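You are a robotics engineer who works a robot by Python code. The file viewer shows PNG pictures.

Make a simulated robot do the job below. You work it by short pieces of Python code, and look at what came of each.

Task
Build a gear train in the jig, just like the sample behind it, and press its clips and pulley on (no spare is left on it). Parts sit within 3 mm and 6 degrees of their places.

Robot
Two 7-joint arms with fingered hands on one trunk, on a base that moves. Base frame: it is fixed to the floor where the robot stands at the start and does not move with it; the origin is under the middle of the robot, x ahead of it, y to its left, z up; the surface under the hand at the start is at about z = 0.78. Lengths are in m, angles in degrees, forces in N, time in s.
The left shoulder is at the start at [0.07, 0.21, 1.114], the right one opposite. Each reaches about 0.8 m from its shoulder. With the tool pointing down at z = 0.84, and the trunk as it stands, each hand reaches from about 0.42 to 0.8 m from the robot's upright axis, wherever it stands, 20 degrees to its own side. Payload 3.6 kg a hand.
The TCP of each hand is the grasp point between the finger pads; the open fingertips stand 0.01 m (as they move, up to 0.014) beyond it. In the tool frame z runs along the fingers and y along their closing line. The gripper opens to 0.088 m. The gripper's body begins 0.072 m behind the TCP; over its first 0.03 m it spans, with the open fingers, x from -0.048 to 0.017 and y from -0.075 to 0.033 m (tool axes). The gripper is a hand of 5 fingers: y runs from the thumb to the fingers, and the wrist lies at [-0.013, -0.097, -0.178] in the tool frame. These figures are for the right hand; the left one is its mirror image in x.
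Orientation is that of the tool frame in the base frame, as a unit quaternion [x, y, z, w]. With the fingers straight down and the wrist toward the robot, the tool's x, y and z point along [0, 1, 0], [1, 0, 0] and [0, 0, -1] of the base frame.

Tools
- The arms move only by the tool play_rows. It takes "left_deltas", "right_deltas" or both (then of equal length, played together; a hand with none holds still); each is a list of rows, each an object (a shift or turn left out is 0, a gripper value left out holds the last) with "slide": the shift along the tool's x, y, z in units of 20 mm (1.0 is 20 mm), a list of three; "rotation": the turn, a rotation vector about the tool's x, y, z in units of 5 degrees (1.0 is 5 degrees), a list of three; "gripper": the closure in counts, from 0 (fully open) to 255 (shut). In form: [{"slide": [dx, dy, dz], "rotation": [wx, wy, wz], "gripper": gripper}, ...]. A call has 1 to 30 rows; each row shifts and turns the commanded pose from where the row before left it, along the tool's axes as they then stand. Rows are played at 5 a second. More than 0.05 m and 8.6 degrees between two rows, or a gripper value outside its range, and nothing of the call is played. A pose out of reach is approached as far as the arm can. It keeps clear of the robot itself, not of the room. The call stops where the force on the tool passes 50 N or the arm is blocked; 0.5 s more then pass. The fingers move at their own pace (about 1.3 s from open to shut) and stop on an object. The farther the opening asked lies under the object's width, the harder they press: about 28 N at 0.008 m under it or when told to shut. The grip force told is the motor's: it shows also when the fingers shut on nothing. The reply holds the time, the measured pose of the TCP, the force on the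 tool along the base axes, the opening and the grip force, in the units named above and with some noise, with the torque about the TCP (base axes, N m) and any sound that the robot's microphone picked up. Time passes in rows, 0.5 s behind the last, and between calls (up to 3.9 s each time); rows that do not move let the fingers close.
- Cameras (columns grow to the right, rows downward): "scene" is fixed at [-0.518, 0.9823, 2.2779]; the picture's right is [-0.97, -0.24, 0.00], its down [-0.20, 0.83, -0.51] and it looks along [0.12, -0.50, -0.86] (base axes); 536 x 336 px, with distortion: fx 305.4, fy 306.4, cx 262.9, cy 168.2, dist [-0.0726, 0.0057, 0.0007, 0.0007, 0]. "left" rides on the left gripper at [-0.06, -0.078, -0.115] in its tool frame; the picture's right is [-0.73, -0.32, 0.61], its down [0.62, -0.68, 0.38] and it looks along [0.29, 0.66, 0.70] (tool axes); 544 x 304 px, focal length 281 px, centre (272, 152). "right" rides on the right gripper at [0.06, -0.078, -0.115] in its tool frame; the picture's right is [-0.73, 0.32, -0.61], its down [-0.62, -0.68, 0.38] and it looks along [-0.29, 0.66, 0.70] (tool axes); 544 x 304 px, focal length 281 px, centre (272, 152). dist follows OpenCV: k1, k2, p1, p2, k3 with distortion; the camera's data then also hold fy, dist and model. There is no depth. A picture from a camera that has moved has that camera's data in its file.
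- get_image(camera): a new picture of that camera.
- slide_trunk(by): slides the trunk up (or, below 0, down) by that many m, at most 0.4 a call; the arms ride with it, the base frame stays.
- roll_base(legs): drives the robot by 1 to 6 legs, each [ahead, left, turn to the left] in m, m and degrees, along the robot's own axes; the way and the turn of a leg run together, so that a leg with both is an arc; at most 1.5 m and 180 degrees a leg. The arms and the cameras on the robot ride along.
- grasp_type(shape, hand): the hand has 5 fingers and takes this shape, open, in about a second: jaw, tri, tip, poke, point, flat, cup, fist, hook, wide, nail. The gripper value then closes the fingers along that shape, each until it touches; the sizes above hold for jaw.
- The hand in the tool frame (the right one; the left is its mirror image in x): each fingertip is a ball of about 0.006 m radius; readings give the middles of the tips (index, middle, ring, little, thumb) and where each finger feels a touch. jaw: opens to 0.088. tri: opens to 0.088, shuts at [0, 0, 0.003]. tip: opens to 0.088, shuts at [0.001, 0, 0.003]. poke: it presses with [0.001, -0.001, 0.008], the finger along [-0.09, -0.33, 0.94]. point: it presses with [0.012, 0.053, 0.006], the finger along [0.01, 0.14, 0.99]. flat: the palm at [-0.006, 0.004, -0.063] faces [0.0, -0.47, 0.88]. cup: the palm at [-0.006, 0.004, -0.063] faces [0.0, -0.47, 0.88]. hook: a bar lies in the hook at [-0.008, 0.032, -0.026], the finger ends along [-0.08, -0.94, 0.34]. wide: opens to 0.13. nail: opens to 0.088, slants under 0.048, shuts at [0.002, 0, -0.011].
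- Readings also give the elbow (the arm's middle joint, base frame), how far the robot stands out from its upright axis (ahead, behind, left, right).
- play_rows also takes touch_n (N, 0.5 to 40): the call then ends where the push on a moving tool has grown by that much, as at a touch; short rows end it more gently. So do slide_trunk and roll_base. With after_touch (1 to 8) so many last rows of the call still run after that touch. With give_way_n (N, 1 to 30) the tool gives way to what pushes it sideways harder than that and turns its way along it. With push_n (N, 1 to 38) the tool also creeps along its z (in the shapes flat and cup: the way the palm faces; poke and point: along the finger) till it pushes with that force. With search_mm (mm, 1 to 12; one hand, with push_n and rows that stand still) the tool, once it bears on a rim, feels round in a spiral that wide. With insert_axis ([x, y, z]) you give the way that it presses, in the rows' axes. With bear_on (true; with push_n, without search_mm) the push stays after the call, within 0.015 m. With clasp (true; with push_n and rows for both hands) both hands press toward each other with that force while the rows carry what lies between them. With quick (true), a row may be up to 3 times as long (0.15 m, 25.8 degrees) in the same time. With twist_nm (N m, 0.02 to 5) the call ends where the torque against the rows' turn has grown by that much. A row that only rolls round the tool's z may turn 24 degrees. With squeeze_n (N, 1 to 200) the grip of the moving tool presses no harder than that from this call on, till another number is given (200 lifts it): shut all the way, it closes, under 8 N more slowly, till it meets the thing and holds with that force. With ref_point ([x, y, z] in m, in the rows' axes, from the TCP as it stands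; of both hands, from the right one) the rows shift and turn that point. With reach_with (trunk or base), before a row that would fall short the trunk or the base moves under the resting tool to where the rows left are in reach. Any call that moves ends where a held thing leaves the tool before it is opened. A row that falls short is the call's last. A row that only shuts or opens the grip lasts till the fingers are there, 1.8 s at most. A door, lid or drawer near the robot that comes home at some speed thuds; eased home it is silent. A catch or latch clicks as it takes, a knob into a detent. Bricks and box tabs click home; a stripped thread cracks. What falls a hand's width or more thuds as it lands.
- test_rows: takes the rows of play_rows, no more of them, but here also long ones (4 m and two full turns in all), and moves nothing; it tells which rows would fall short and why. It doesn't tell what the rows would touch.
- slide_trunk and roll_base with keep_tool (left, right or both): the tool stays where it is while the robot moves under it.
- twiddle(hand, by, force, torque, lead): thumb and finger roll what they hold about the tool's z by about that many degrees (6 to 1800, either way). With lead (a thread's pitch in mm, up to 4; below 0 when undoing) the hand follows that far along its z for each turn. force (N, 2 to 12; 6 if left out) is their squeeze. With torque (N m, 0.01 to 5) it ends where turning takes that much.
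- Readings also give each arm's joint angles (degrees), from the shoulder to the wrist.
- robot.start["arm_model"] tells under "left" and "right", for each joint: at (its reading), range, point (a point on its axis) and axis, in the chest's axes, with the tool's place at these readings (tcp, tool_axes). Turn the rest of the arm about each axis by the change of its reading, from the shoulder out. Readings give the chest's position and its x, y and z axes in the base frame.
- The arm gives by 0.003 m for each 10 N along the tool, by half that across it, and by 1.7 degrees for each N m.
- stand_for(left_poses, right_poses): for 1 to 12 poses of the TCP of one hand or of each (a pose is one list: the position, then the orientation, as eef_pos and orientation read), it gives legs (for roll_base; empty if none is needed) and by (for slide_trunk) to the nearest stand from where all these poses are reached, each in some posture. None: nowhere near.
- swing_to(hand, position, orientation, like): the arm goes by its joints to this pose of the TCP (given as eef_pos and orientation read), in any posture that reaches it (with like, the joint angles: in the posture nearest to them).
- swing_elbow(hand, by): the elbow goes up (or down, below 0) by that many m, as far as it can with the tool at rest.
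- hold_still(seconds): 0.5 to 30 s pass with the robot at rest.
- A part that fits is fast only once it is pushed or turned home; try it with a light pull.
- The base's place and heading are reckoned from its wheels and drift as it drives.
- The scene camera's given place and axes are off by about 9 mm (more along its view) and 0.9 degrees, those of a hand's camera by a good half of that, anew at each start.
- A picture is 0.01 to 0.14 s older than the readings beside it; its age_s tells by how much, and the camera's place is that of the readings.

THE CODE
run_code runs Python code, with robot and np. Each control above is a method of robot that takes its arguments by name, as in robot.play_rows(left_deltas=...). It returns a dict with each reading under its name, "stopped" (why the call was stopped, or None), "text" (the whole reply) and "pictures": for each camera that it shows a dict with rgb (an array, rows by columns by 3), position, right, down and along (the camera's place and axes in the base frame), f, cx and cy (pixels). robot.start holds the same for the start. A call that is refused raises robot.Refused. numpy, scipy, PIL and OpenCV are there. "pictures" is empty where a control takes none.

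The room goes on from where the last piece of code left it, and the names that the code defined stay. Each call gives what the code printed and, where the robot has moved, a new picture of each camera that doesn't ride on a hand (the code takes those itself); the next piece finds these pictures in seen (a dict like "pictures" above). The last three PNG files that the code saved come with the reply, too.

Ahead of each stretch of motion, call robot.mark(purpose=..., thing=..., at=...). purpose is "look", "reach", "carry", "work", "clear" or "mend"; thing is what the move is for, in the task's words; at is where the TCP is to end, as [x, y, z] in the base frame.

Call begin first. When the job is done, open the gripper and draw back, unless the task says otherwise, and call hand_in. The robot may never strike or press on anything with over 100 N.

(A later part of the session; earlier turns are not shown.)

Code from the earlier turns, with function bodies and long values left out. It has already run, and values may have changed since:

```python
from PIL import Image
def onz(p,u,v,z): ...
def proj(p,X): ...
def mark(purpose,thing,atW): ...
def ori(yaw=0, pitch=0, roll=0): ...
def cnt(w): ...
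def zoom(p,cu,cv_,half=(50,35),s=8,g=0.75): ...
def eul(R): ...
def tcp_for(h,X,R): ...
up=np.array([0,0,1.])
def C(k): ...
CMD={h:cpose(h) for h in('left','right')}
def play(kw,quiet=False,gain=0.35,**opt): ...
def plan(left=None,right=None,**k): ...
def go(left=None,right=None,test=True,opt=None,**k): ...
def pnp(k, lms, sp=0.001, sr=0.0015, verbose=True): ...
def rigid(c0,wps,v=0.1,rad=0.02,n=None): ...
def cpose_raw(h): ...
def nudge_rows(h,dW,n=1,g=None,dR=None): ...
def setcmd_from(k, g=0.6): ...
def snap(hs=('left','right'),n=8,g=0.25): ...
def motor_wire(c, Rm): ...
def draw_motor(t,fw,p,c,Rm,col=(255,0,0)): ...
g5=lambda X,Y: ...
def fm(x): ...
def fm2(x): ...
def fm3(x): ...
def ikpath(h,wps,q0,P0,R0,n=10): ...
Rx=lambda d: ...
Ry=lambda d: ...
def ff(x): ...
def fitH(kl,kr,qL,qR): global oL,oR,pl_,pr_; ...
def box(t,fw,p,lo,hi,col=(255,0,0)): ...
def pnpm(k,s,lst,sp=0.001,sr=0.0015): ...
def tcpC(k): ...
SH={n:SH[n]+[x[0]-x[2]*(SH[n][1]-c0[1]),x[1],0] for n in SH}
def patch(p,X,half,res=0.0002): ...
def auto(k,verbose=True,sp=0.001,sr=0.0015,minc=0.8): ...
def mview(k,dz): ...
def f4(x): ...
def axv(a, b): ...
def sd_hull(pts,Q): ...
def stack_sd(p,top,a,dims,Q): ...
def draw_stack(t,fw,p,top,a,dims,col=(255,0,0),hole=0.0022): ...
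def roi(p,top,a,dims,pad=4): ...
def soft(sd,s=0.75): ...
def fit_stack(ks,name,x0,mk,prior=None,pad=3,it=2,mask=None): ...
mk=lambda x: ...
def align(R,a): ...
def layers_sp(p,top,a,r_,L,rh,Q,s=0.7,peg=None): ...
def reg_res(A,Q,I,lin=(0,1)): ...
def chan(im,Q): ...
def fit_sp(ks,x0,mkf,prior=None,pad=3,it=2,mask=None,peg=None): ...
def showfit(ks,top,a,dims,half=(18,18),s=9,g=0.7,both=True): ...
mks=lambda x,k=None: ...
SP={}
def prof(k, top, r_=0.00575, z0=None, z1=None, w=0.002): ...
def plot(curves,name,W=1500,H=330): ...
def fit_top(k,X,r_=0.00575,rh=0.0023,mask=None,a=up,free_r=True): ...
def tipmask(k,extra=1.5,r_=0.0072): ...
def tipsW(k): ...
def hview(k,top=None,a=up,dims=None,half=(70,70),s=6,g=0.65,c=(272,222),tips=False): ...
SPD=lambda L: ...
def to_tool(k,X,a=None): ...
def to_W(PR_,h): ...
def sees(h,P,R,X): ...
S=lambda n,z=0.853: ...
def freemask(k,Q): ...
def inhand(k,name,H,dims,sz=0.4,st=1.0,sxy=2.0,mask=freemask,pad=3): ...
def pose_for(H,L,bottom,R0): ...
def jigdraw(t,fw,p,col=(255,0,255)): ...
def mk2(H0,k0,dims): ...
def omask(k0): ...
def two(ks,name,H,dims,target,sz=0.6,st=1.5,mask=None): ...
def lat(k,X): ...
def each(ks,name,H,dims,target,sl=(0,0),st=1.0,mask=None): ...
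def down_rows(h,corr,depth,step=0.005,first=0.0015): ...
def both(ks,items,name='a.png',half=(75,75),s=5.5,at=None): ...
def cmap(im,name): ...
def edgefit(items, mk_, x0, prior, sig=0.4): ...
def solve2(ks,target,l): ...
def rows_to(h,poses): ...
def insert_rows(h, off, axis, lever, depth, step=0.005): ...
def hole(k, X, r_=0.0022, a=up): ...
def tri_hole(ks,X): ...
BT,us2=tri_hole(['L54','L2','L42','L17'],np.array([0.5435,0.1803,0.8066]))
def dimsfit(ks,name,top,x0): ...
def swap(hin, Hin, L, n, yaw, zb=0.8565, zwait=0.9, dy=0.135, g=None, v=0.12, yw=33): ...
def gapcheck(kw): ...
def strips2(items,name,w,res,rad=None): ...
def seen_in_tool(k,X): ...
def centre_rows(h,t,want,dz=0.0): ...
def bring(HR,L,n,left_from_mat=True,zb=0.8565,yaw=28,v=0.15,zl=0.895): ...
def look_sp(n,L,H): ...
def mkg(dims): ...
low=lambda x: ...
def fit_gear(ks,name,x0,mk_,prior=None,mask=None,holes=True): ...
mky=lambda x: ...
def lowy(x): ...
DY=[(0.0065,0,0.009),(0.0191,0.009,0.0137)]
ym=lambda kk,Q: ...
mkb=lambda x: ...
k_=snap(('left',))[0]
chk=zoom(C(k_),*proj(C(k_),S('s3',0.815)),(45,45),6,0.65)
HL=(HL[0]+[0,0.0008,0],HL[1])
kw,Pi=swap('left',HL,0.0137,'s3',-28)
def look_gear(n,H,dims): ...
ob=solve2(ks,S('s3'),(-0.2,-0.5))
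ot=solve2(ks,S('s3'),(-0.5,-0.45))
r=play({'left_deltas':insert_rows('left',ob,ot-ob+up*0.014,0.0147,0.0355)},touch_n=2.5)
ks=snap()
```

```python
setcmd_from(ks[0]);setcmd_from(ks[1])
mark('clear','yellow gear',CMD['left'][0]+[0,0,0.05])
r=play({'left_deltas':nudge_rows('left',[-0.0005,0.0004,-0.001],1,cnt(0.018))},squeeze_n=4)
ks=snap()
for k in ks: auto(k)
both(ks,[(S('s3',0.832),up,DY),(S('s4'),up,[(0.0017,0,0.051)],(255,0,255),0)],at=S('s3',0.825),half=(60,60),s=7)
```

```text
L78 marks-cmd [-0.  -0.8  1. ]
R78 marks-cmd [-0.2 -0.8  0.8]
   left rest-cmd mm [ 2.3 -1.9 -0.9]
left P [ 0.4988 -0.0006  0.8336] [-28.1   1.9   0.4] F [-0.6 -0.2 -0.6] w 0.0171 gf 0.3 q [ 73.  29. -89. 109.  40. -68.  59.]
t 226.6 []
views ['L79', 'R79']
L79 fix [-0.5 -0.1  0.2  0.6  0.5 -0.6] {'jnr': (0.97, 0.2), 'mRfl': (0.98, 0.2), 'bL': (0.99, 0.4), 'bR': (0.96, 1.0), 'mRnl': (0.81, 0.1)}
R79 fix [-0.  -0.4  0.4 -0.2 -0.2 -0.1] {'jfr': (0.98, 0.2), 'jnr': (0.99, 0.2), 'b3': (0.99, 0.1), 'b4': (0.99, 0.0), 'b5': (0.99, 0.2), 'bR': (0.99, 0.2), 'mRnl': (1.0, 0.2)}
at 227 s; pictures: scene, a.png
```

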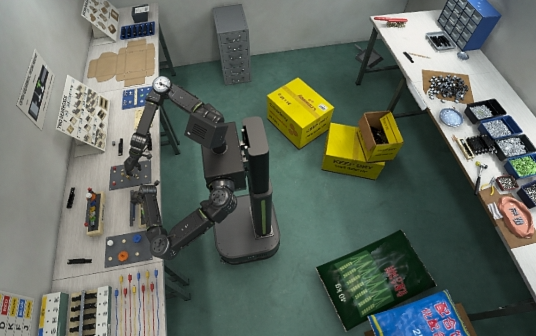

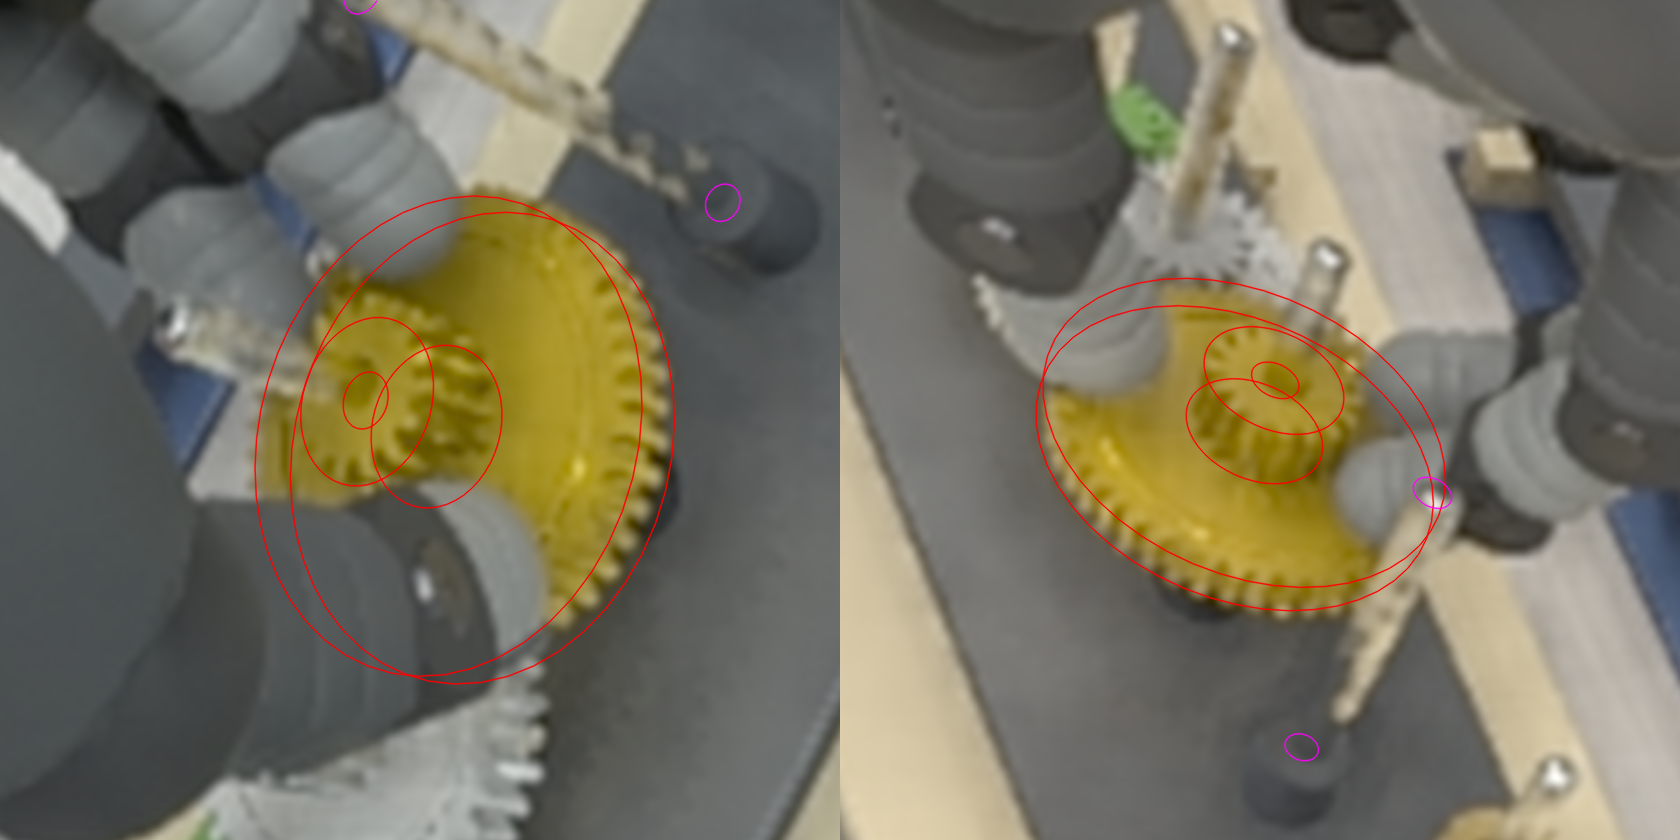

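```python
setcmd_from(ks[0]);setcmd_from(ks[1])
P0,R0=CMD['left'];RL=ori(-25);PLh=tcp_for('left',BT+[0,0,0.026],RL);RR=ori(12);PRh=tcp_for('right',SP['B']+[0,0,0.028],RR)
mark('reach','spacer and blue gear',PRh)
kw=plan(left=[(np.r_[P0[:2],0.885],R0),(np.array([0.53,0.11,0.893]),ori(-26)),(PLh+[-0.001,-0.008,0.03],RL),(PLh,RL)],right=[(np.array([0.59,-0.19,0.885]),ori(18)),(PRh+[-0.004,0.002,0.018],RR),(PRh,RR)],v=0.15,rad=0.015,gl=cnt(0.018),gr=cnt(0.018),gat=0.5)
print(robot.test_rows(**kw)['text'][:25]);r=play(kw)
ks=snap()
for k in ks: auto(k)
BT3,us=tri_hole([ks[0],'L73'],BT);print(onz(C(ks[0]),*us[0],0.8067))
xb=fit_gear([ks[0],'L73'],'blue',[*(BT3*1000),0,0],mkb,mask=lambda kk,Q:(Q[:,0]>307)|(Q[:,1]<220));print(np.round(xb,1))
tB,rr=fit_top(ks[1],SP['B'],mask=tipmask(ks[1]));print(tB)
Image.fromarray(np.hstack([hview(ks[0],*mkb(xb),half=(60,60),s=7,c=(310,222)),hview(ks[1],tB,up,SPD(0.024),half=(60,60),s=7,c=(240,222))])).save('a.png')
```

```text
L79 marks-cmd [-0.1 -0.4  0. ]
R79 marks-cmd [ 0.1 -0.6  0.2]
every row is in reach
lef
   left rest-cmd mm [-1.9  1.3  0.5]   right rest-cmd mm [ 0.7  2.5 -1.6]
left P [0.5415 0.1815 0.8358] [-24.8  -0.2   0.1] F [ 0.1 -0.3 -0.4] w 0.0173 gf 0.2 q [ 71.  55. -85. 107.  55. -51.  36.]
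right P [ 0.6234 -0.2046  0.8391] [12.4 -0.   0. ] F [-0.  -1.  -0.2] w 0.0185 gf 0.0 q [  98.   41. -121.   87. -112.   35. -130.]
t 230.3 []
views ['L80', 'R80']
L80 fix [-1.1  0.7  0.4 -0.5  0.1  1.2] {'jfl': (0.93, 0.4), 'jnl': (0.93, 0.2), 'mLnr': (0.97, 0.2), 'b1': (0.99, 0.2), 'b2': (0.98, 0.2), 'bL': (0.97, 0.2)}
R80 fix [-0.2  1.4 -0.1  0.4  0.1  0.4] {'mRfl': (0.96, 0.1)}
['L80', 'L73'] [0.5426 0.1801 0.8073] px [-0.13  0.18  0.07 -0.14]
[0.5429 0.1801 0.8067]
[541.5 179.8 809.2  -1.5   1.5]
[ 0.6235 -0.2066  0.81  ]
at 230 s; pictures: scene, a.png
```

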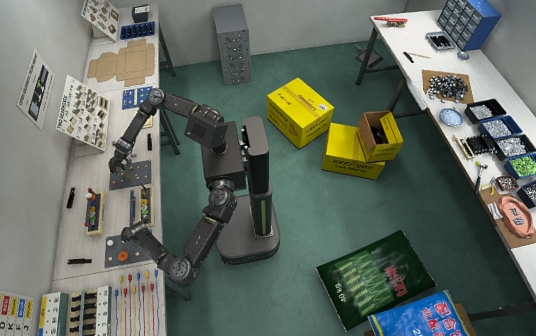

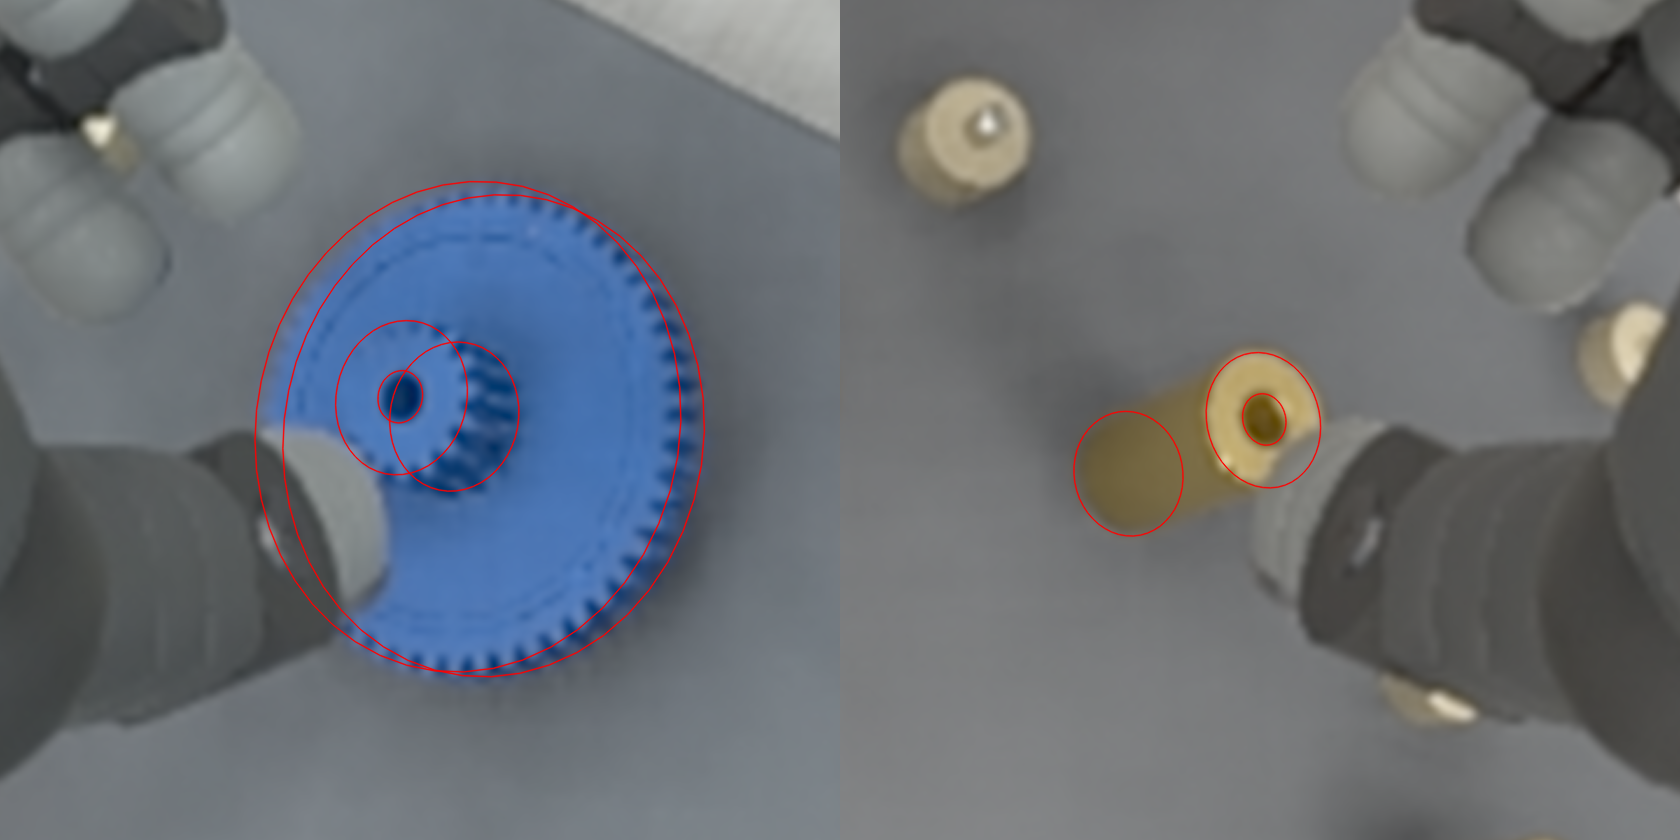

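```python
setcmd_from(ks[0],0.8);setcmd_from(ks[1],0.6)
BT=np.array([0.5429,0.1801,0.8067]);SP['B']=tB.copy();DB=[(0.0065,0,0.009),(0.0213,0.009,0.014)]
PL=BT-RL@[0,0.0006,0.0018];PR=tcp_for('right',SP['B']-[0,0,0.006],RR)+RR@[0,0.0005,0]
mark('reach','spacer and blue gear',PR)
r=go(left=[(PL,RL)],right=[(PR,RR)],v=0.05)
ks=snap()
for k in ks: auto(k)
Image.fromarray(np.hstack([hview(ks[0],BT,up,DB),hview(ks[1],SP['B'],up,SPD(0.024))])).save('a.png')
tl=seen_in_tool(ks[0],BT);tr=seen_in_tool(ks[1],SP['B'])
```

```text
L80 marks-cmd [-1.4  1.   0.4]
R80 marks-cmd [-0.1  1.8 -0.4]
   left rest-cmd mm [-0.3 -0.1  0.3]   right rest-cmd mm [-0.  -0.3  1.1]
left P [0.5421 0.1802 0.8088] [-25.   -0.3   0.1] F [-0.1  0.3  0. ] w 0.0173 gf 0.0 q [ 69.  54. -87. 105.  52. -48.  38.]
right P [ 0.6229 -0.2071  0.8078] [11.9 -0.  -0. ] F [0.2 0.1 0.1] w 0.0185 gf 0.1 q [  94.   40. -121.   84. -117.   33. -127.]
t 231.8 []
views ['L81', 'R81']
L81 fix [ 0.3 -0.   0.4 -0.3 -0.4  2. ] {'jfl': (0.96, 0.4), 'jnl': (0.96, 0.2), 'mLnr': (0.98, 0.3), 'mLfr': (0.81, 0.0), 'b1': (0.99, 0.1), 'bL': (0.98, 0.4)}
R81 fix [ 0.1  0.4  0.2  0.1 -0.1  0.1] {'mRfl': (0.97, 0.0)}
L81 bore in tool [-0.03  0.58  2.36] W [0.543  0.1801 0.8067]
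R81 bore in tool [-0.38  0.38 -2.59] W [ 0.6234 -0.2068  0.81  ]
at 232 s; pictures: scene, a.png
```

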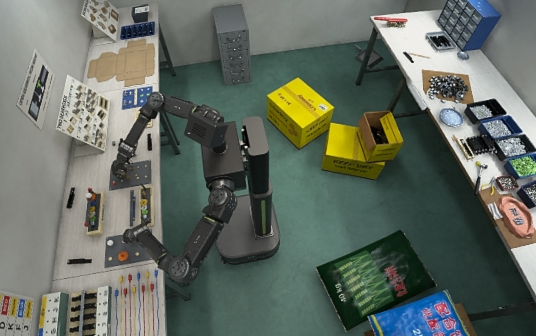

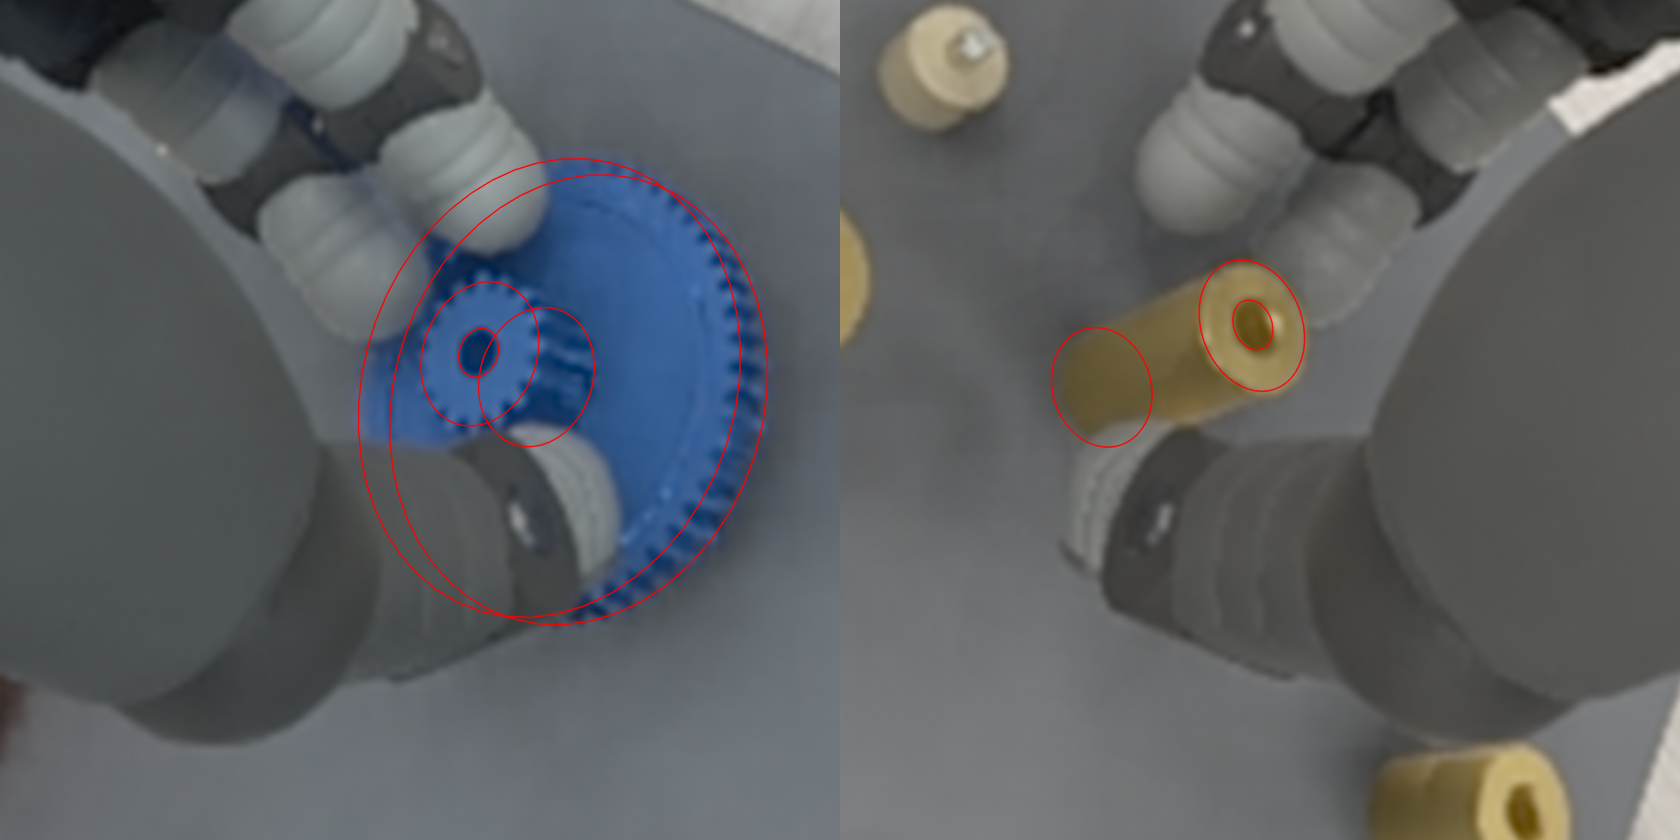

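```python
setcmd_from(ks[0]);setcmd_from(ks[1])
rl=[{'slide':[0,0,0.001/0.02]},{'slide':[0,0,0.001/0.02]},{},{'gripper':255}];rr_=[{'slide':[(tr[0]-0.0001)/0.02,(tr[1]-0.0006)/0.02,0]},{},{},{'gripper':255}]
r=play({'left_deltas':rl,'right_deltas':rr_},squeeze_n=4)
ks=snap()
for k in ks: auto(k,verbose=False)
tl=seen_in_tool(ks[0],BT);tr=seen_in_tool(ks[1],SP['B'])
HL=(tl,np.array([0,0,-1.]));HR=(tr,np.array([0,0,-1.]))
Image.fromarray(np.hstack([hview(ks[0],*to_W(tcpC(ks[0]),HL),DB,half=(50,50),s=8,c=(285,215)),hview(ks[1],*to_W(tcpC(ks[1]),HR),SPD(0.024),half=(50,50),s=8,c=(259,215))])).save('a.png')
```

```text
L81 marks-cmd [0.2 0.1 0.5]
R81 marks-cmd [0.1 0.4 0.3]
   left rest-cmd mm [-0.4 -0.9  1.5]   right rest-cmd mm [ 0.8  0.5 -0.2]
left P [0.542  0.1795 0.8084] [-24.9  -0.2   0.1] F [-0.9  0.2  3.2] w 0.0018 gf 3.8 q [ 69.  53. -87. 104.  52. -48.  38.]
   tips [[-0.008, 0.0068, 0.0041], [0.0082, 0.0082, 0.0029], [-0.0001, -0.01, 0.003]] touch [[-0.0049, 0.007, 0.0057], [0.0048, 0.0051, 0.0031], None, None, [0.0002, -0.007, 0.005]]
right P [ 0.6236 -0.2067  0.8071] [12.  -0.1 -0.1] F [ 0.  -0.1  0.9] w 0.0032 gf 3.4 q [  94.   40. -121.   84. -117.   33. -127.]
   tips [[0.007, 0.0071, 0.0033], [-0.0069, 0.0064, 0.0032], [0.0, -0.0094, 0.0028]] touch [[0.0042, 0.0038, 0.004], [-0.0043, 0.0039, 0.0042], None, None, [0.0012, -0.0059, 0.0029]]
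t 233.9 []
views ['L82', 'R82']
L82 bore in tool [0.34 1.57 1.32] W [0.544  0.1795 0.8067]
R82 bore in tool [ 0.24 -0.43 -3.17] W [ 0.6225 -0.2071  0.81  ]
at 234 s; pictures: scene, a.png
```

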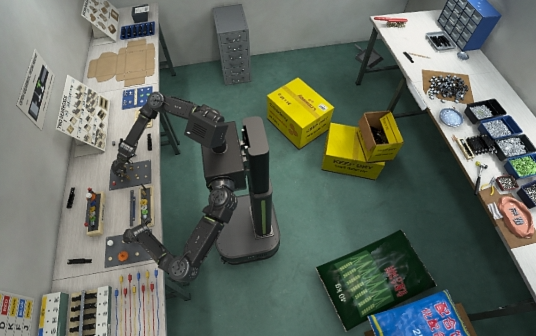

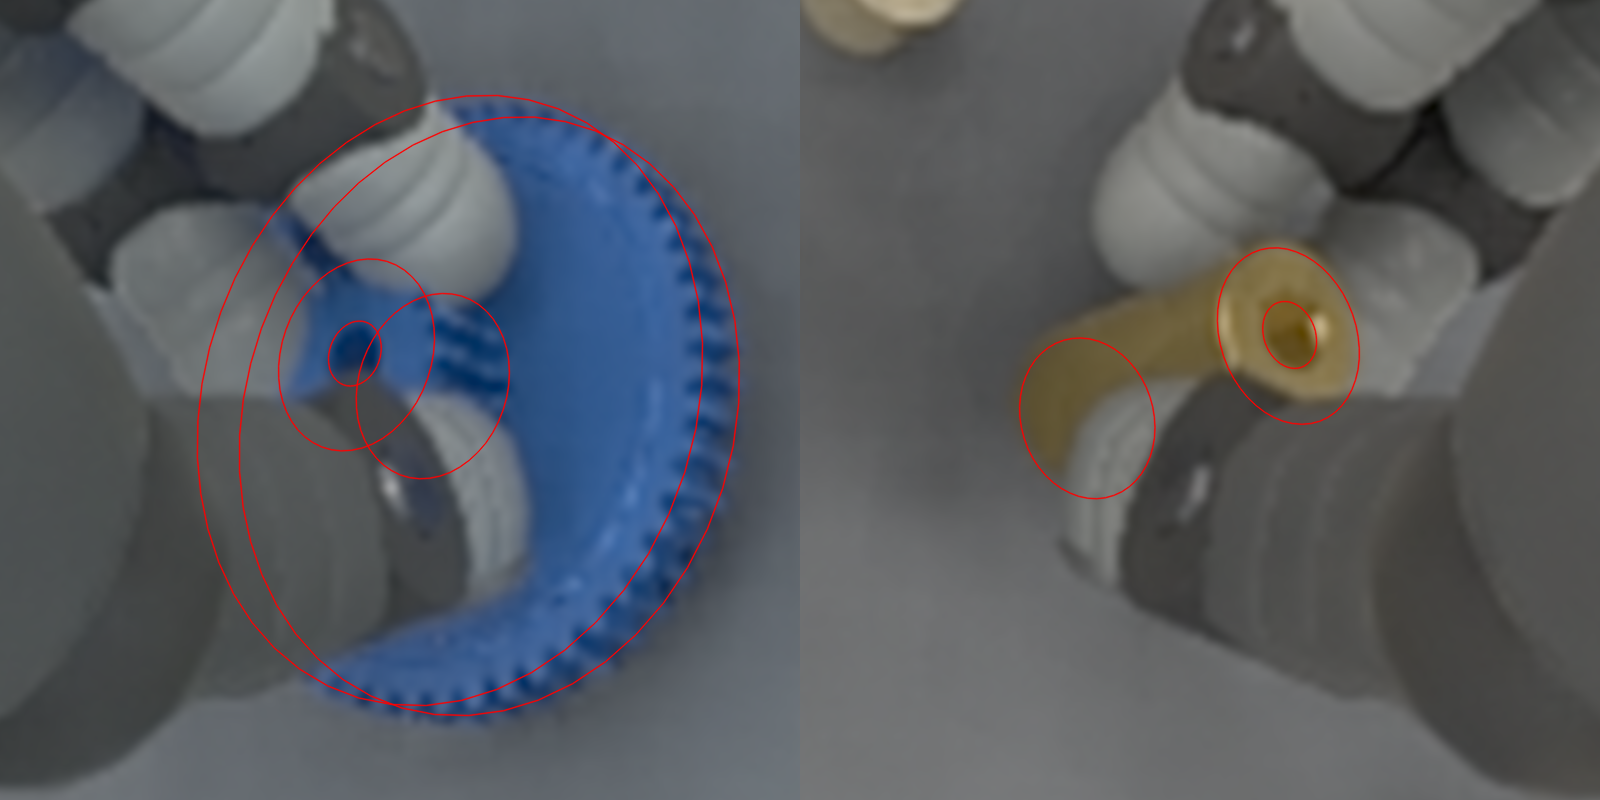

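```python
mark('carry','spacer and blue gear',CMD['right'][0]+[0,0,0.025])
r=go(left=[(CMD['left'][0]+[0,0,0.02],CMD['left'][1])],right=[(CMD['right'][0]+[0,0,0.028],CMD['right'][1])],v=0.04)
ks=snap()
for k in ks: auto(k,verbose=False)
Image.fromarray(np.hstack([hview(ks[0],*to_W(tcpC(ks[0]),HL),DB,half=(50,50),s=8,c=(285,215)),hview(ks[1],*to_W(tcpC(ks[1]),HR),SPD(0.024),half=(50,50),s=8,c=(259,215))])).save('a.png')
```

```text
left rest-cmd mm [ 0.1 -1.4 -1.1]   right rest-cmd mm [ 0.2 -0.9  0.8]
left P [0.5424 0.1786 0.8264] [-24.9  -0.2   0.1] F [ 0.4 -0.8  0.7] w 0.0017 gf 3.9 q [ 71.  54. -86. 106.  54. -50.  37.]
   tips [[-0.008, 0.0068, 0.0041], [0.0082, 0.0082, 0.0029], [-0.0003, -0.0091, 0.0029]] touch [[-0.0048, 0.0046, 0.0036], [0.006, 0.0052, 0.0041], None, None, [0.0, -0.0051, 0.0035]]
right P [ 0.6233 -0.208   0.836 ] [11.9 -0.  -0. ] F [0.3 0.4 0.3] w 0.0035 gf 3.4 q [  98.   41. -122.   86. -113.   35. -129.]
   tips [[0.007, 0.0071, 0.0033], [-0.0069, 0.0064, 0.0032], [0.0004, -0.01, 0.0025]] touch [[0.0033, 0.0038, 0.0036], [-0.0052, 0.0041, 0.0042], None, None, [0.0002, -0.0057, 0.0027]]
t 235.8 []
views ['L83', 'R83']
at 236 s; pictures: scene, a.png
```

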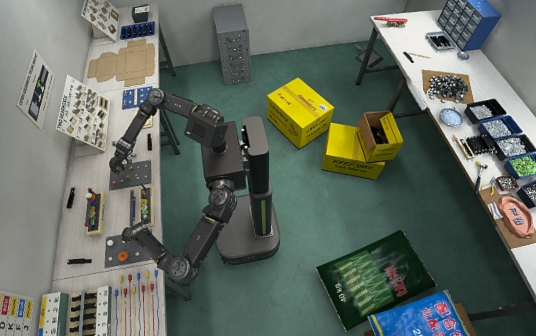

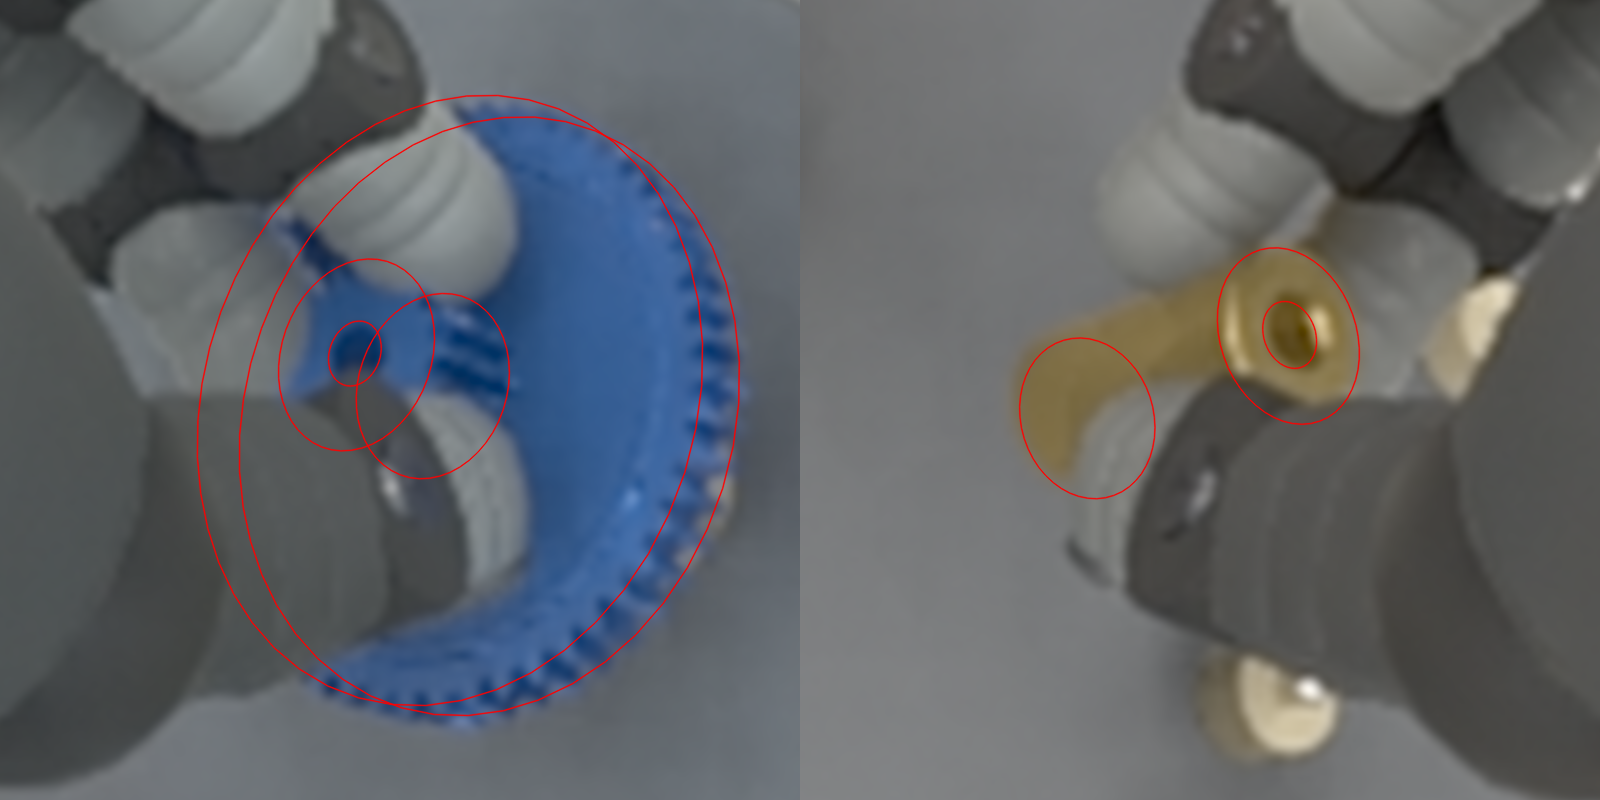

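```python
setcmd_from(ks[0]);setcmd_from(ks[1],0.3)
for n in SH: SH[n][:2]+=[0.0004,-0.0004]
a_=np.array([-0.035,-0.02,-1.]);HR=(HR[0],a_/np.linalg.norm(a_))
PR,RR=pose_for(HR,0.024,S('s4',0.8565),ori(28));print(eul(RR));P0,R0=CMD['left'];P1,R1=CMD['right']
mark('carry','spacer',PR)
r=go(left=[(np.array([0.538,0.17,0.888]),ori(-28)),(np.array([0.514,0.109,0.897]),ori(-33))],right=[(np.array([0.595,-0.175,0.892]),ori(18)),(PR+[0.006,-0.012,0.016],RR),(PR,RR)],v=0.13,rad=0.02)
ks=look_sp('s4',0.024,HR)
```

```text
L83 marks-cmd [-0.5  0.4 -0.7]
R83 marks-cmd [-0.4 -0.6 -0.3]
[28.02 -2.   -1.15]
   left rest-cmd mm [ 0.6  0.7 -0.3]   right rest-cmd mm [-0.  -1.  -0.1]
left P [0.5146 0.1097 0.8967] [-33.    0.2  -0.4] F [ 0.3 -0.9 -0.2] w 0.0022 gf 4.0 q [ 79.  49. -84. 114.  60. -60.  38.]
   tips [[-0.008, 0.0068, 0.0041], [0.0082, 0.0081, 0.004], [-0.0003, -0.0091, 0.0029]] touch [[-0.0045, 0.0051, 0.0035], [0.0047, 0.0052, 0.0043], None, None, [0.0005, -0.0041, 0.0028]]
right P [ 0.4993 -0.0277  0.8772] [28.  -1.9 -1.1] F [-0.3 -0.3 -0.1] w 0.0035 gf 4.4 q [ 104.   29. -117.  113. -125.   51. -108.]
   tips [[0.0086, 0.007, 0.003], [-0.0069, 0.0064, 0.0032], [0.0004, -0.01, 0.0025]] touch [[0.0049, 0.0046, 0.0044], [-0.0038, 0.0051, 0.0043], None, None, [0.0013, -0.0046, 0.0024]]
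t 239.1 []
views ['L84', 'R84']
middle columns [200, 601] mm/px 0.06999999999999999
model top [-0.0007 -0.      0.8801]
at 239 s; pictures: scene, b.png
```

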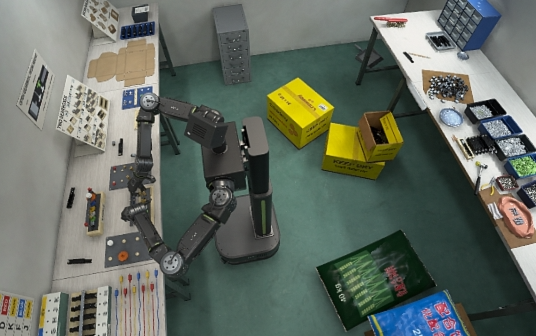

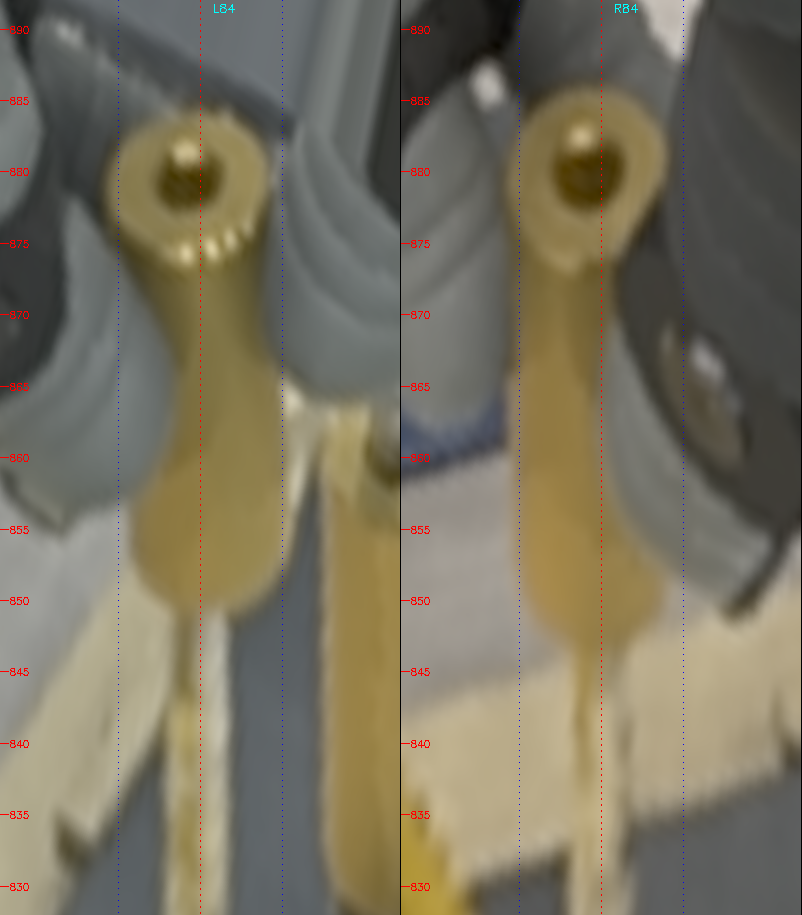

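```python
ob=solve2(ks,S('s4'),(0.8,-0.45));ot=solve2(ks,S('s4'),(-0.65,-1.0));print(ob,ot)
mark('carry','spacer',np.r_[SH['s4'][:2],0.84])
r=play({'right_deltas':insert_rows('right',ob,ot-ob+up*0.024,0.021,0.037)},touch_n=2.5)
ks=snap()
for k in ks: auto(k,verbose=False)
both(ks,[],at=S('s4',0.835),half=(60,60),s=6)
```

```text
[-0.0015  0.0008  0.    ] [0.0001 0.001  0.    ]
   right rest-cmd mm [ 0.1  0.4 -0.7]
right P [ 0.4994 -0.0276  0.8395] [27.8 -3.2  2.2] F [ 0.  -0.2  0.9] w 0.0031 gf 3.5 q [  99.   29. -119.  113. -137.   51. -101.]
   tips [[0.008, 0.0064, 0.0036], [-0.0076, 0.0061, 0.0047], [0.0008, -0.0103, 0.0017]] touch [[0.0054, 0.0056, 0.0041], [-0.0041, 0.0039, 0.0026], None, None, [0.0007, -0.0043, 0.0022]]
t 242.4 []
views ['L85', 'R85']
at 242 s; pictures: scene, a.png
```

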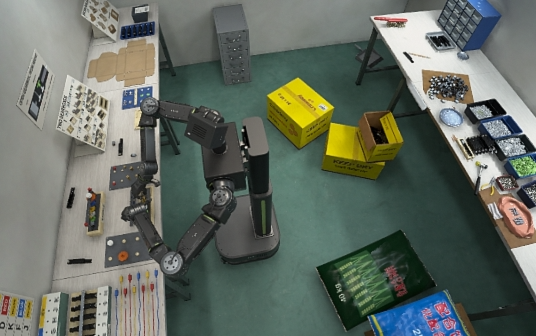

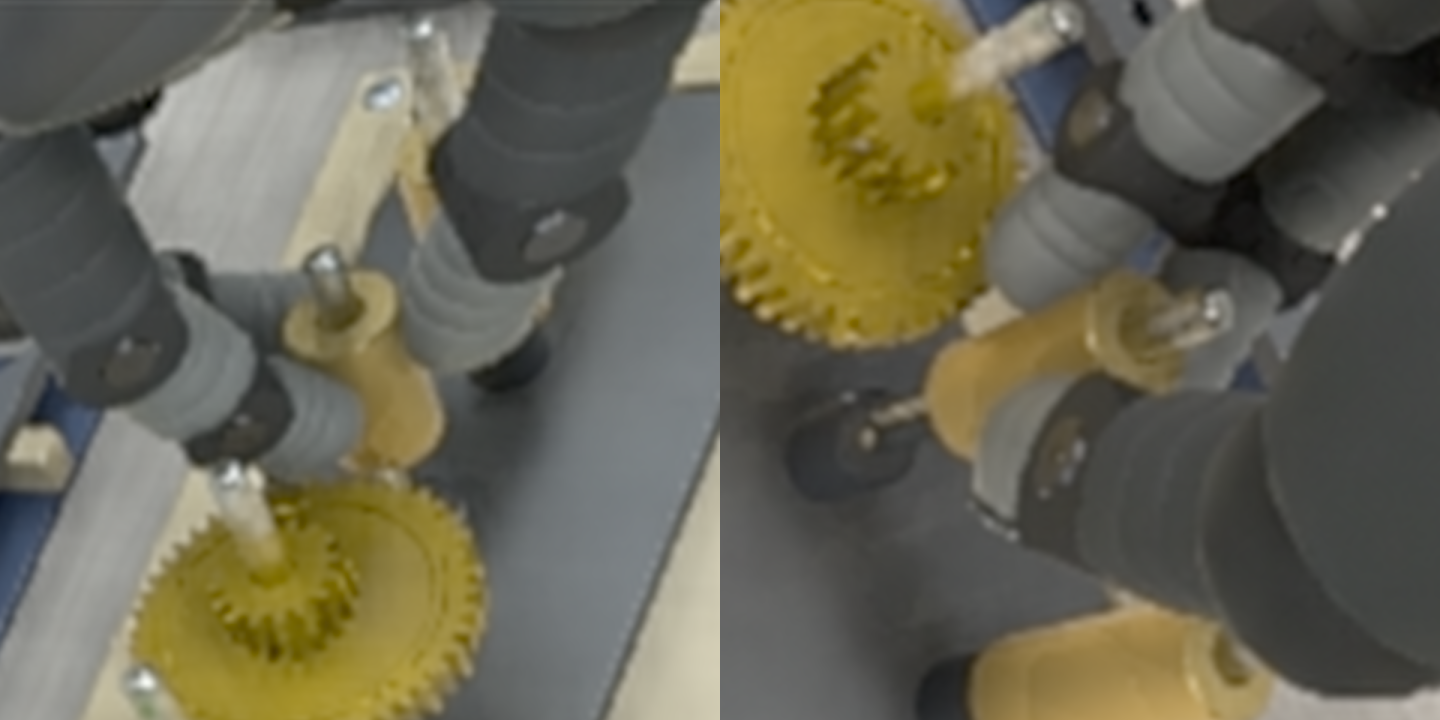

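```python
setcmd_from(ks[0]);setcmd_from(ks[1])
def let_go_sp(n,ztop,L):
    mark('clear','spacer',CMD['right'][0]+[0,0,0.04])
    r=play({'right_deltas':[{'gripper':cnt(0.017)}]},squeeze_n=4)
    k_=snap(('left',))[0];auto(k_,verbose=False);chk=zoom(C(k_),*proj(C(k_),S(n,ztop-0.005)),(45,45),6,0.65);draw_stack(chk[0],chk[1],C(k_),S(n,ztop),up,SPD(L));Image.fromarray(chk[0]).save('c.png')
    assert not r.get('right_touch') or not any(r['right_touch'])
let_go_sp('s4',0.826,0.024)
kw,Pi=swap('left',HL,0.014,'s4',-28);print(gapcheck(kw),robot.test_rows(**kw)['text'][:25])
mark('carry','blue gear',Pi);r=play(kw)
ks=look_gear('s4',HL,DB)
```

```text
L85 marks-cmd [-0.3  0.2 -1.6]
R85 marks-cmd [-0.3  0.3 -0.2]
   right rest-cmd mm [-0.1  0.3 -0.2]
right P [ 0.4991 -0.0274  0.8397] [27.8 -3.2  2.2] F [-0.6  0.5  0.2] w 0.0178 gf 0.1 q [  99.   29. -119.  114. -137.   51. -101.]
t 243.8 []
views ['L86']
[136, 136, 138, 150, 159, 162, 164, 166, 165, 158, 145, 137, 135] every row is in reach
lef
   left rest-cmd mm [ 1.2 -1.3 -0. ]   right rest-cmd mm [ 1.  -1.2 -0.6]
left P [ 0.4985 -0.0274  0.8718] [-28.3  -0.1   0.1] F [-0.7 -0.5  0.3] w 0.0019 gf 3.9 q [ 76.  25. -87. 108.  46. -70.  60.]
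   tips [[-0.0077, 0.0081, 0.0039], [0.0066, 0.0076, 0.003], [-0.0003, -0.0091, 0.0029]] touch [[-0.0049, 0.0054, 0.004], [0.0051, 0.0053, 0.0027], None, None, [-0.0006, -0.006, 0.0021]]
right P [ 0.51   -0.1627  0.8994] [33.1  0.1  0.2] F [-0.3 -0.5 -0.2] w 0.0178 gf 0.0 q [ 112.   53. -124.  116. -109.   38. -141.]
t 247.5 []
views ['L87', 'R87']
middle columns [361, 1084] mm/px 0.06999999999999999
model top [ 0.0007 -0.0008  0.8708]
at 248 s; pictures: scene, c.png, a.png, b.png
```

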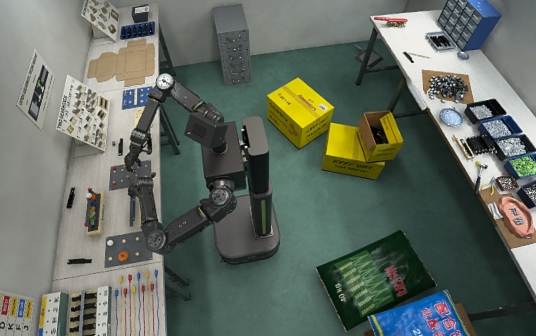

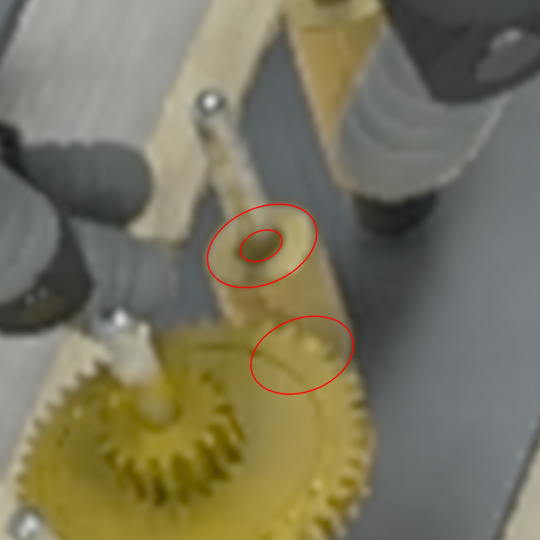

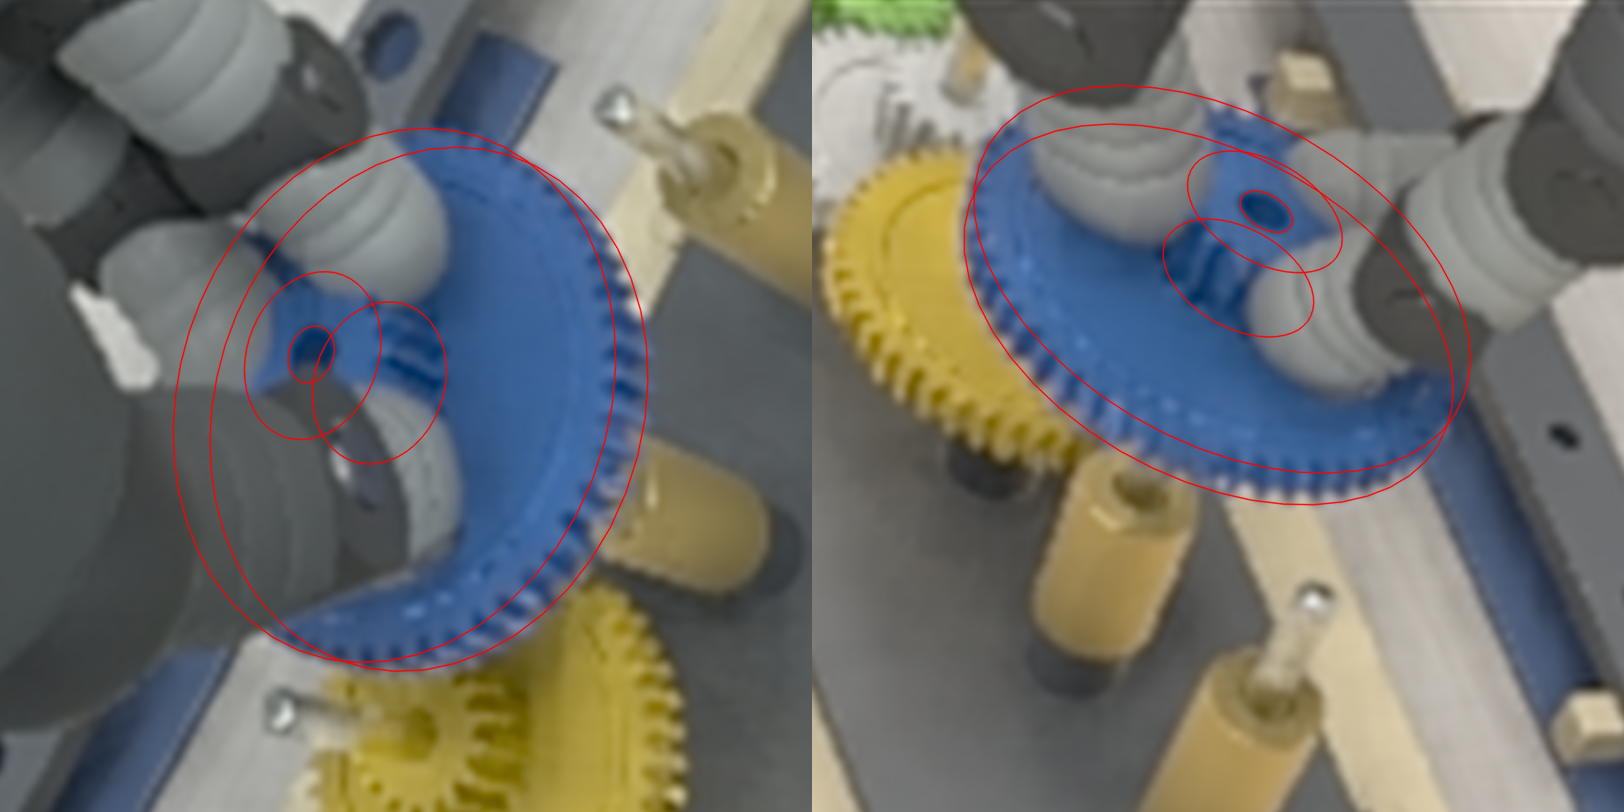

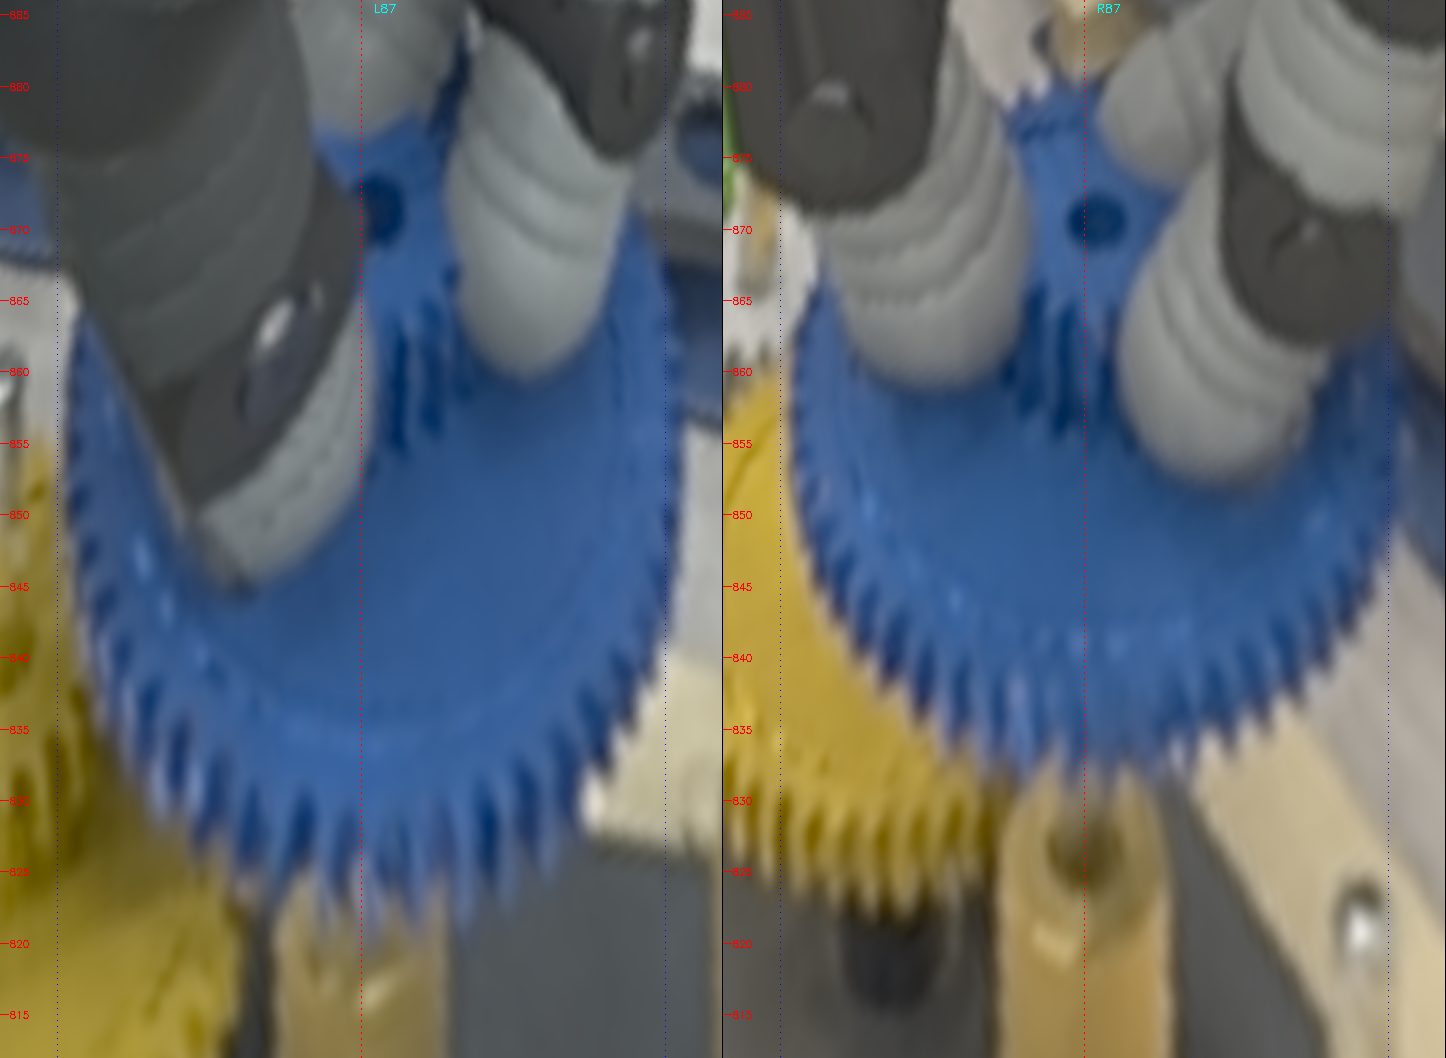

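```python
ob=solve2(ks,S('s4'),(1.0,0.9));print(ob)
mark('carry','blue gear',np.r_[SH['s4'][:2],0.842])
r=play({'left_deltas':insert_rows('left',ob,up,0.0153,0.0295)},touch_n=2.5)
ks=snap()
for k in ks: auto(k,verbose=False)
both(ks,[(S('s4',0.84),up,DB)],at=S('s4',0.832),half=(60,60),s=7);print(tcpC(ks[0])[0])
```

```text
[ 0.0005 -0.0009  0.    ]
   left rest-cmd mm [ 1.2 -0.5  1.1]
left P [ 0.4985 -0.0261  0.8434] [-28.2  -0.2   0.2] F [-0.4  1.1  0.8] w 0.0019 gf 3.9 q [ 73.  25. -88. 106.  42. -68.  60.]
   tips [[-0.0077, 0.0081, 0.0039], [0.0066, 0.0076, 0.003], [-0.0003, -0.0091, 0.0029]] touch [[-0.0051, 0.0052, 0.0036], [0.0042, 0.0051, 0.0045], None, None, [0.0001, -0.0047, 0.0027]]
t 249.8 []
views ['L88', 'R88']
[ 0.4979 -0.0263  0.8428]
at 250 s; pictures: scene, a.png
```

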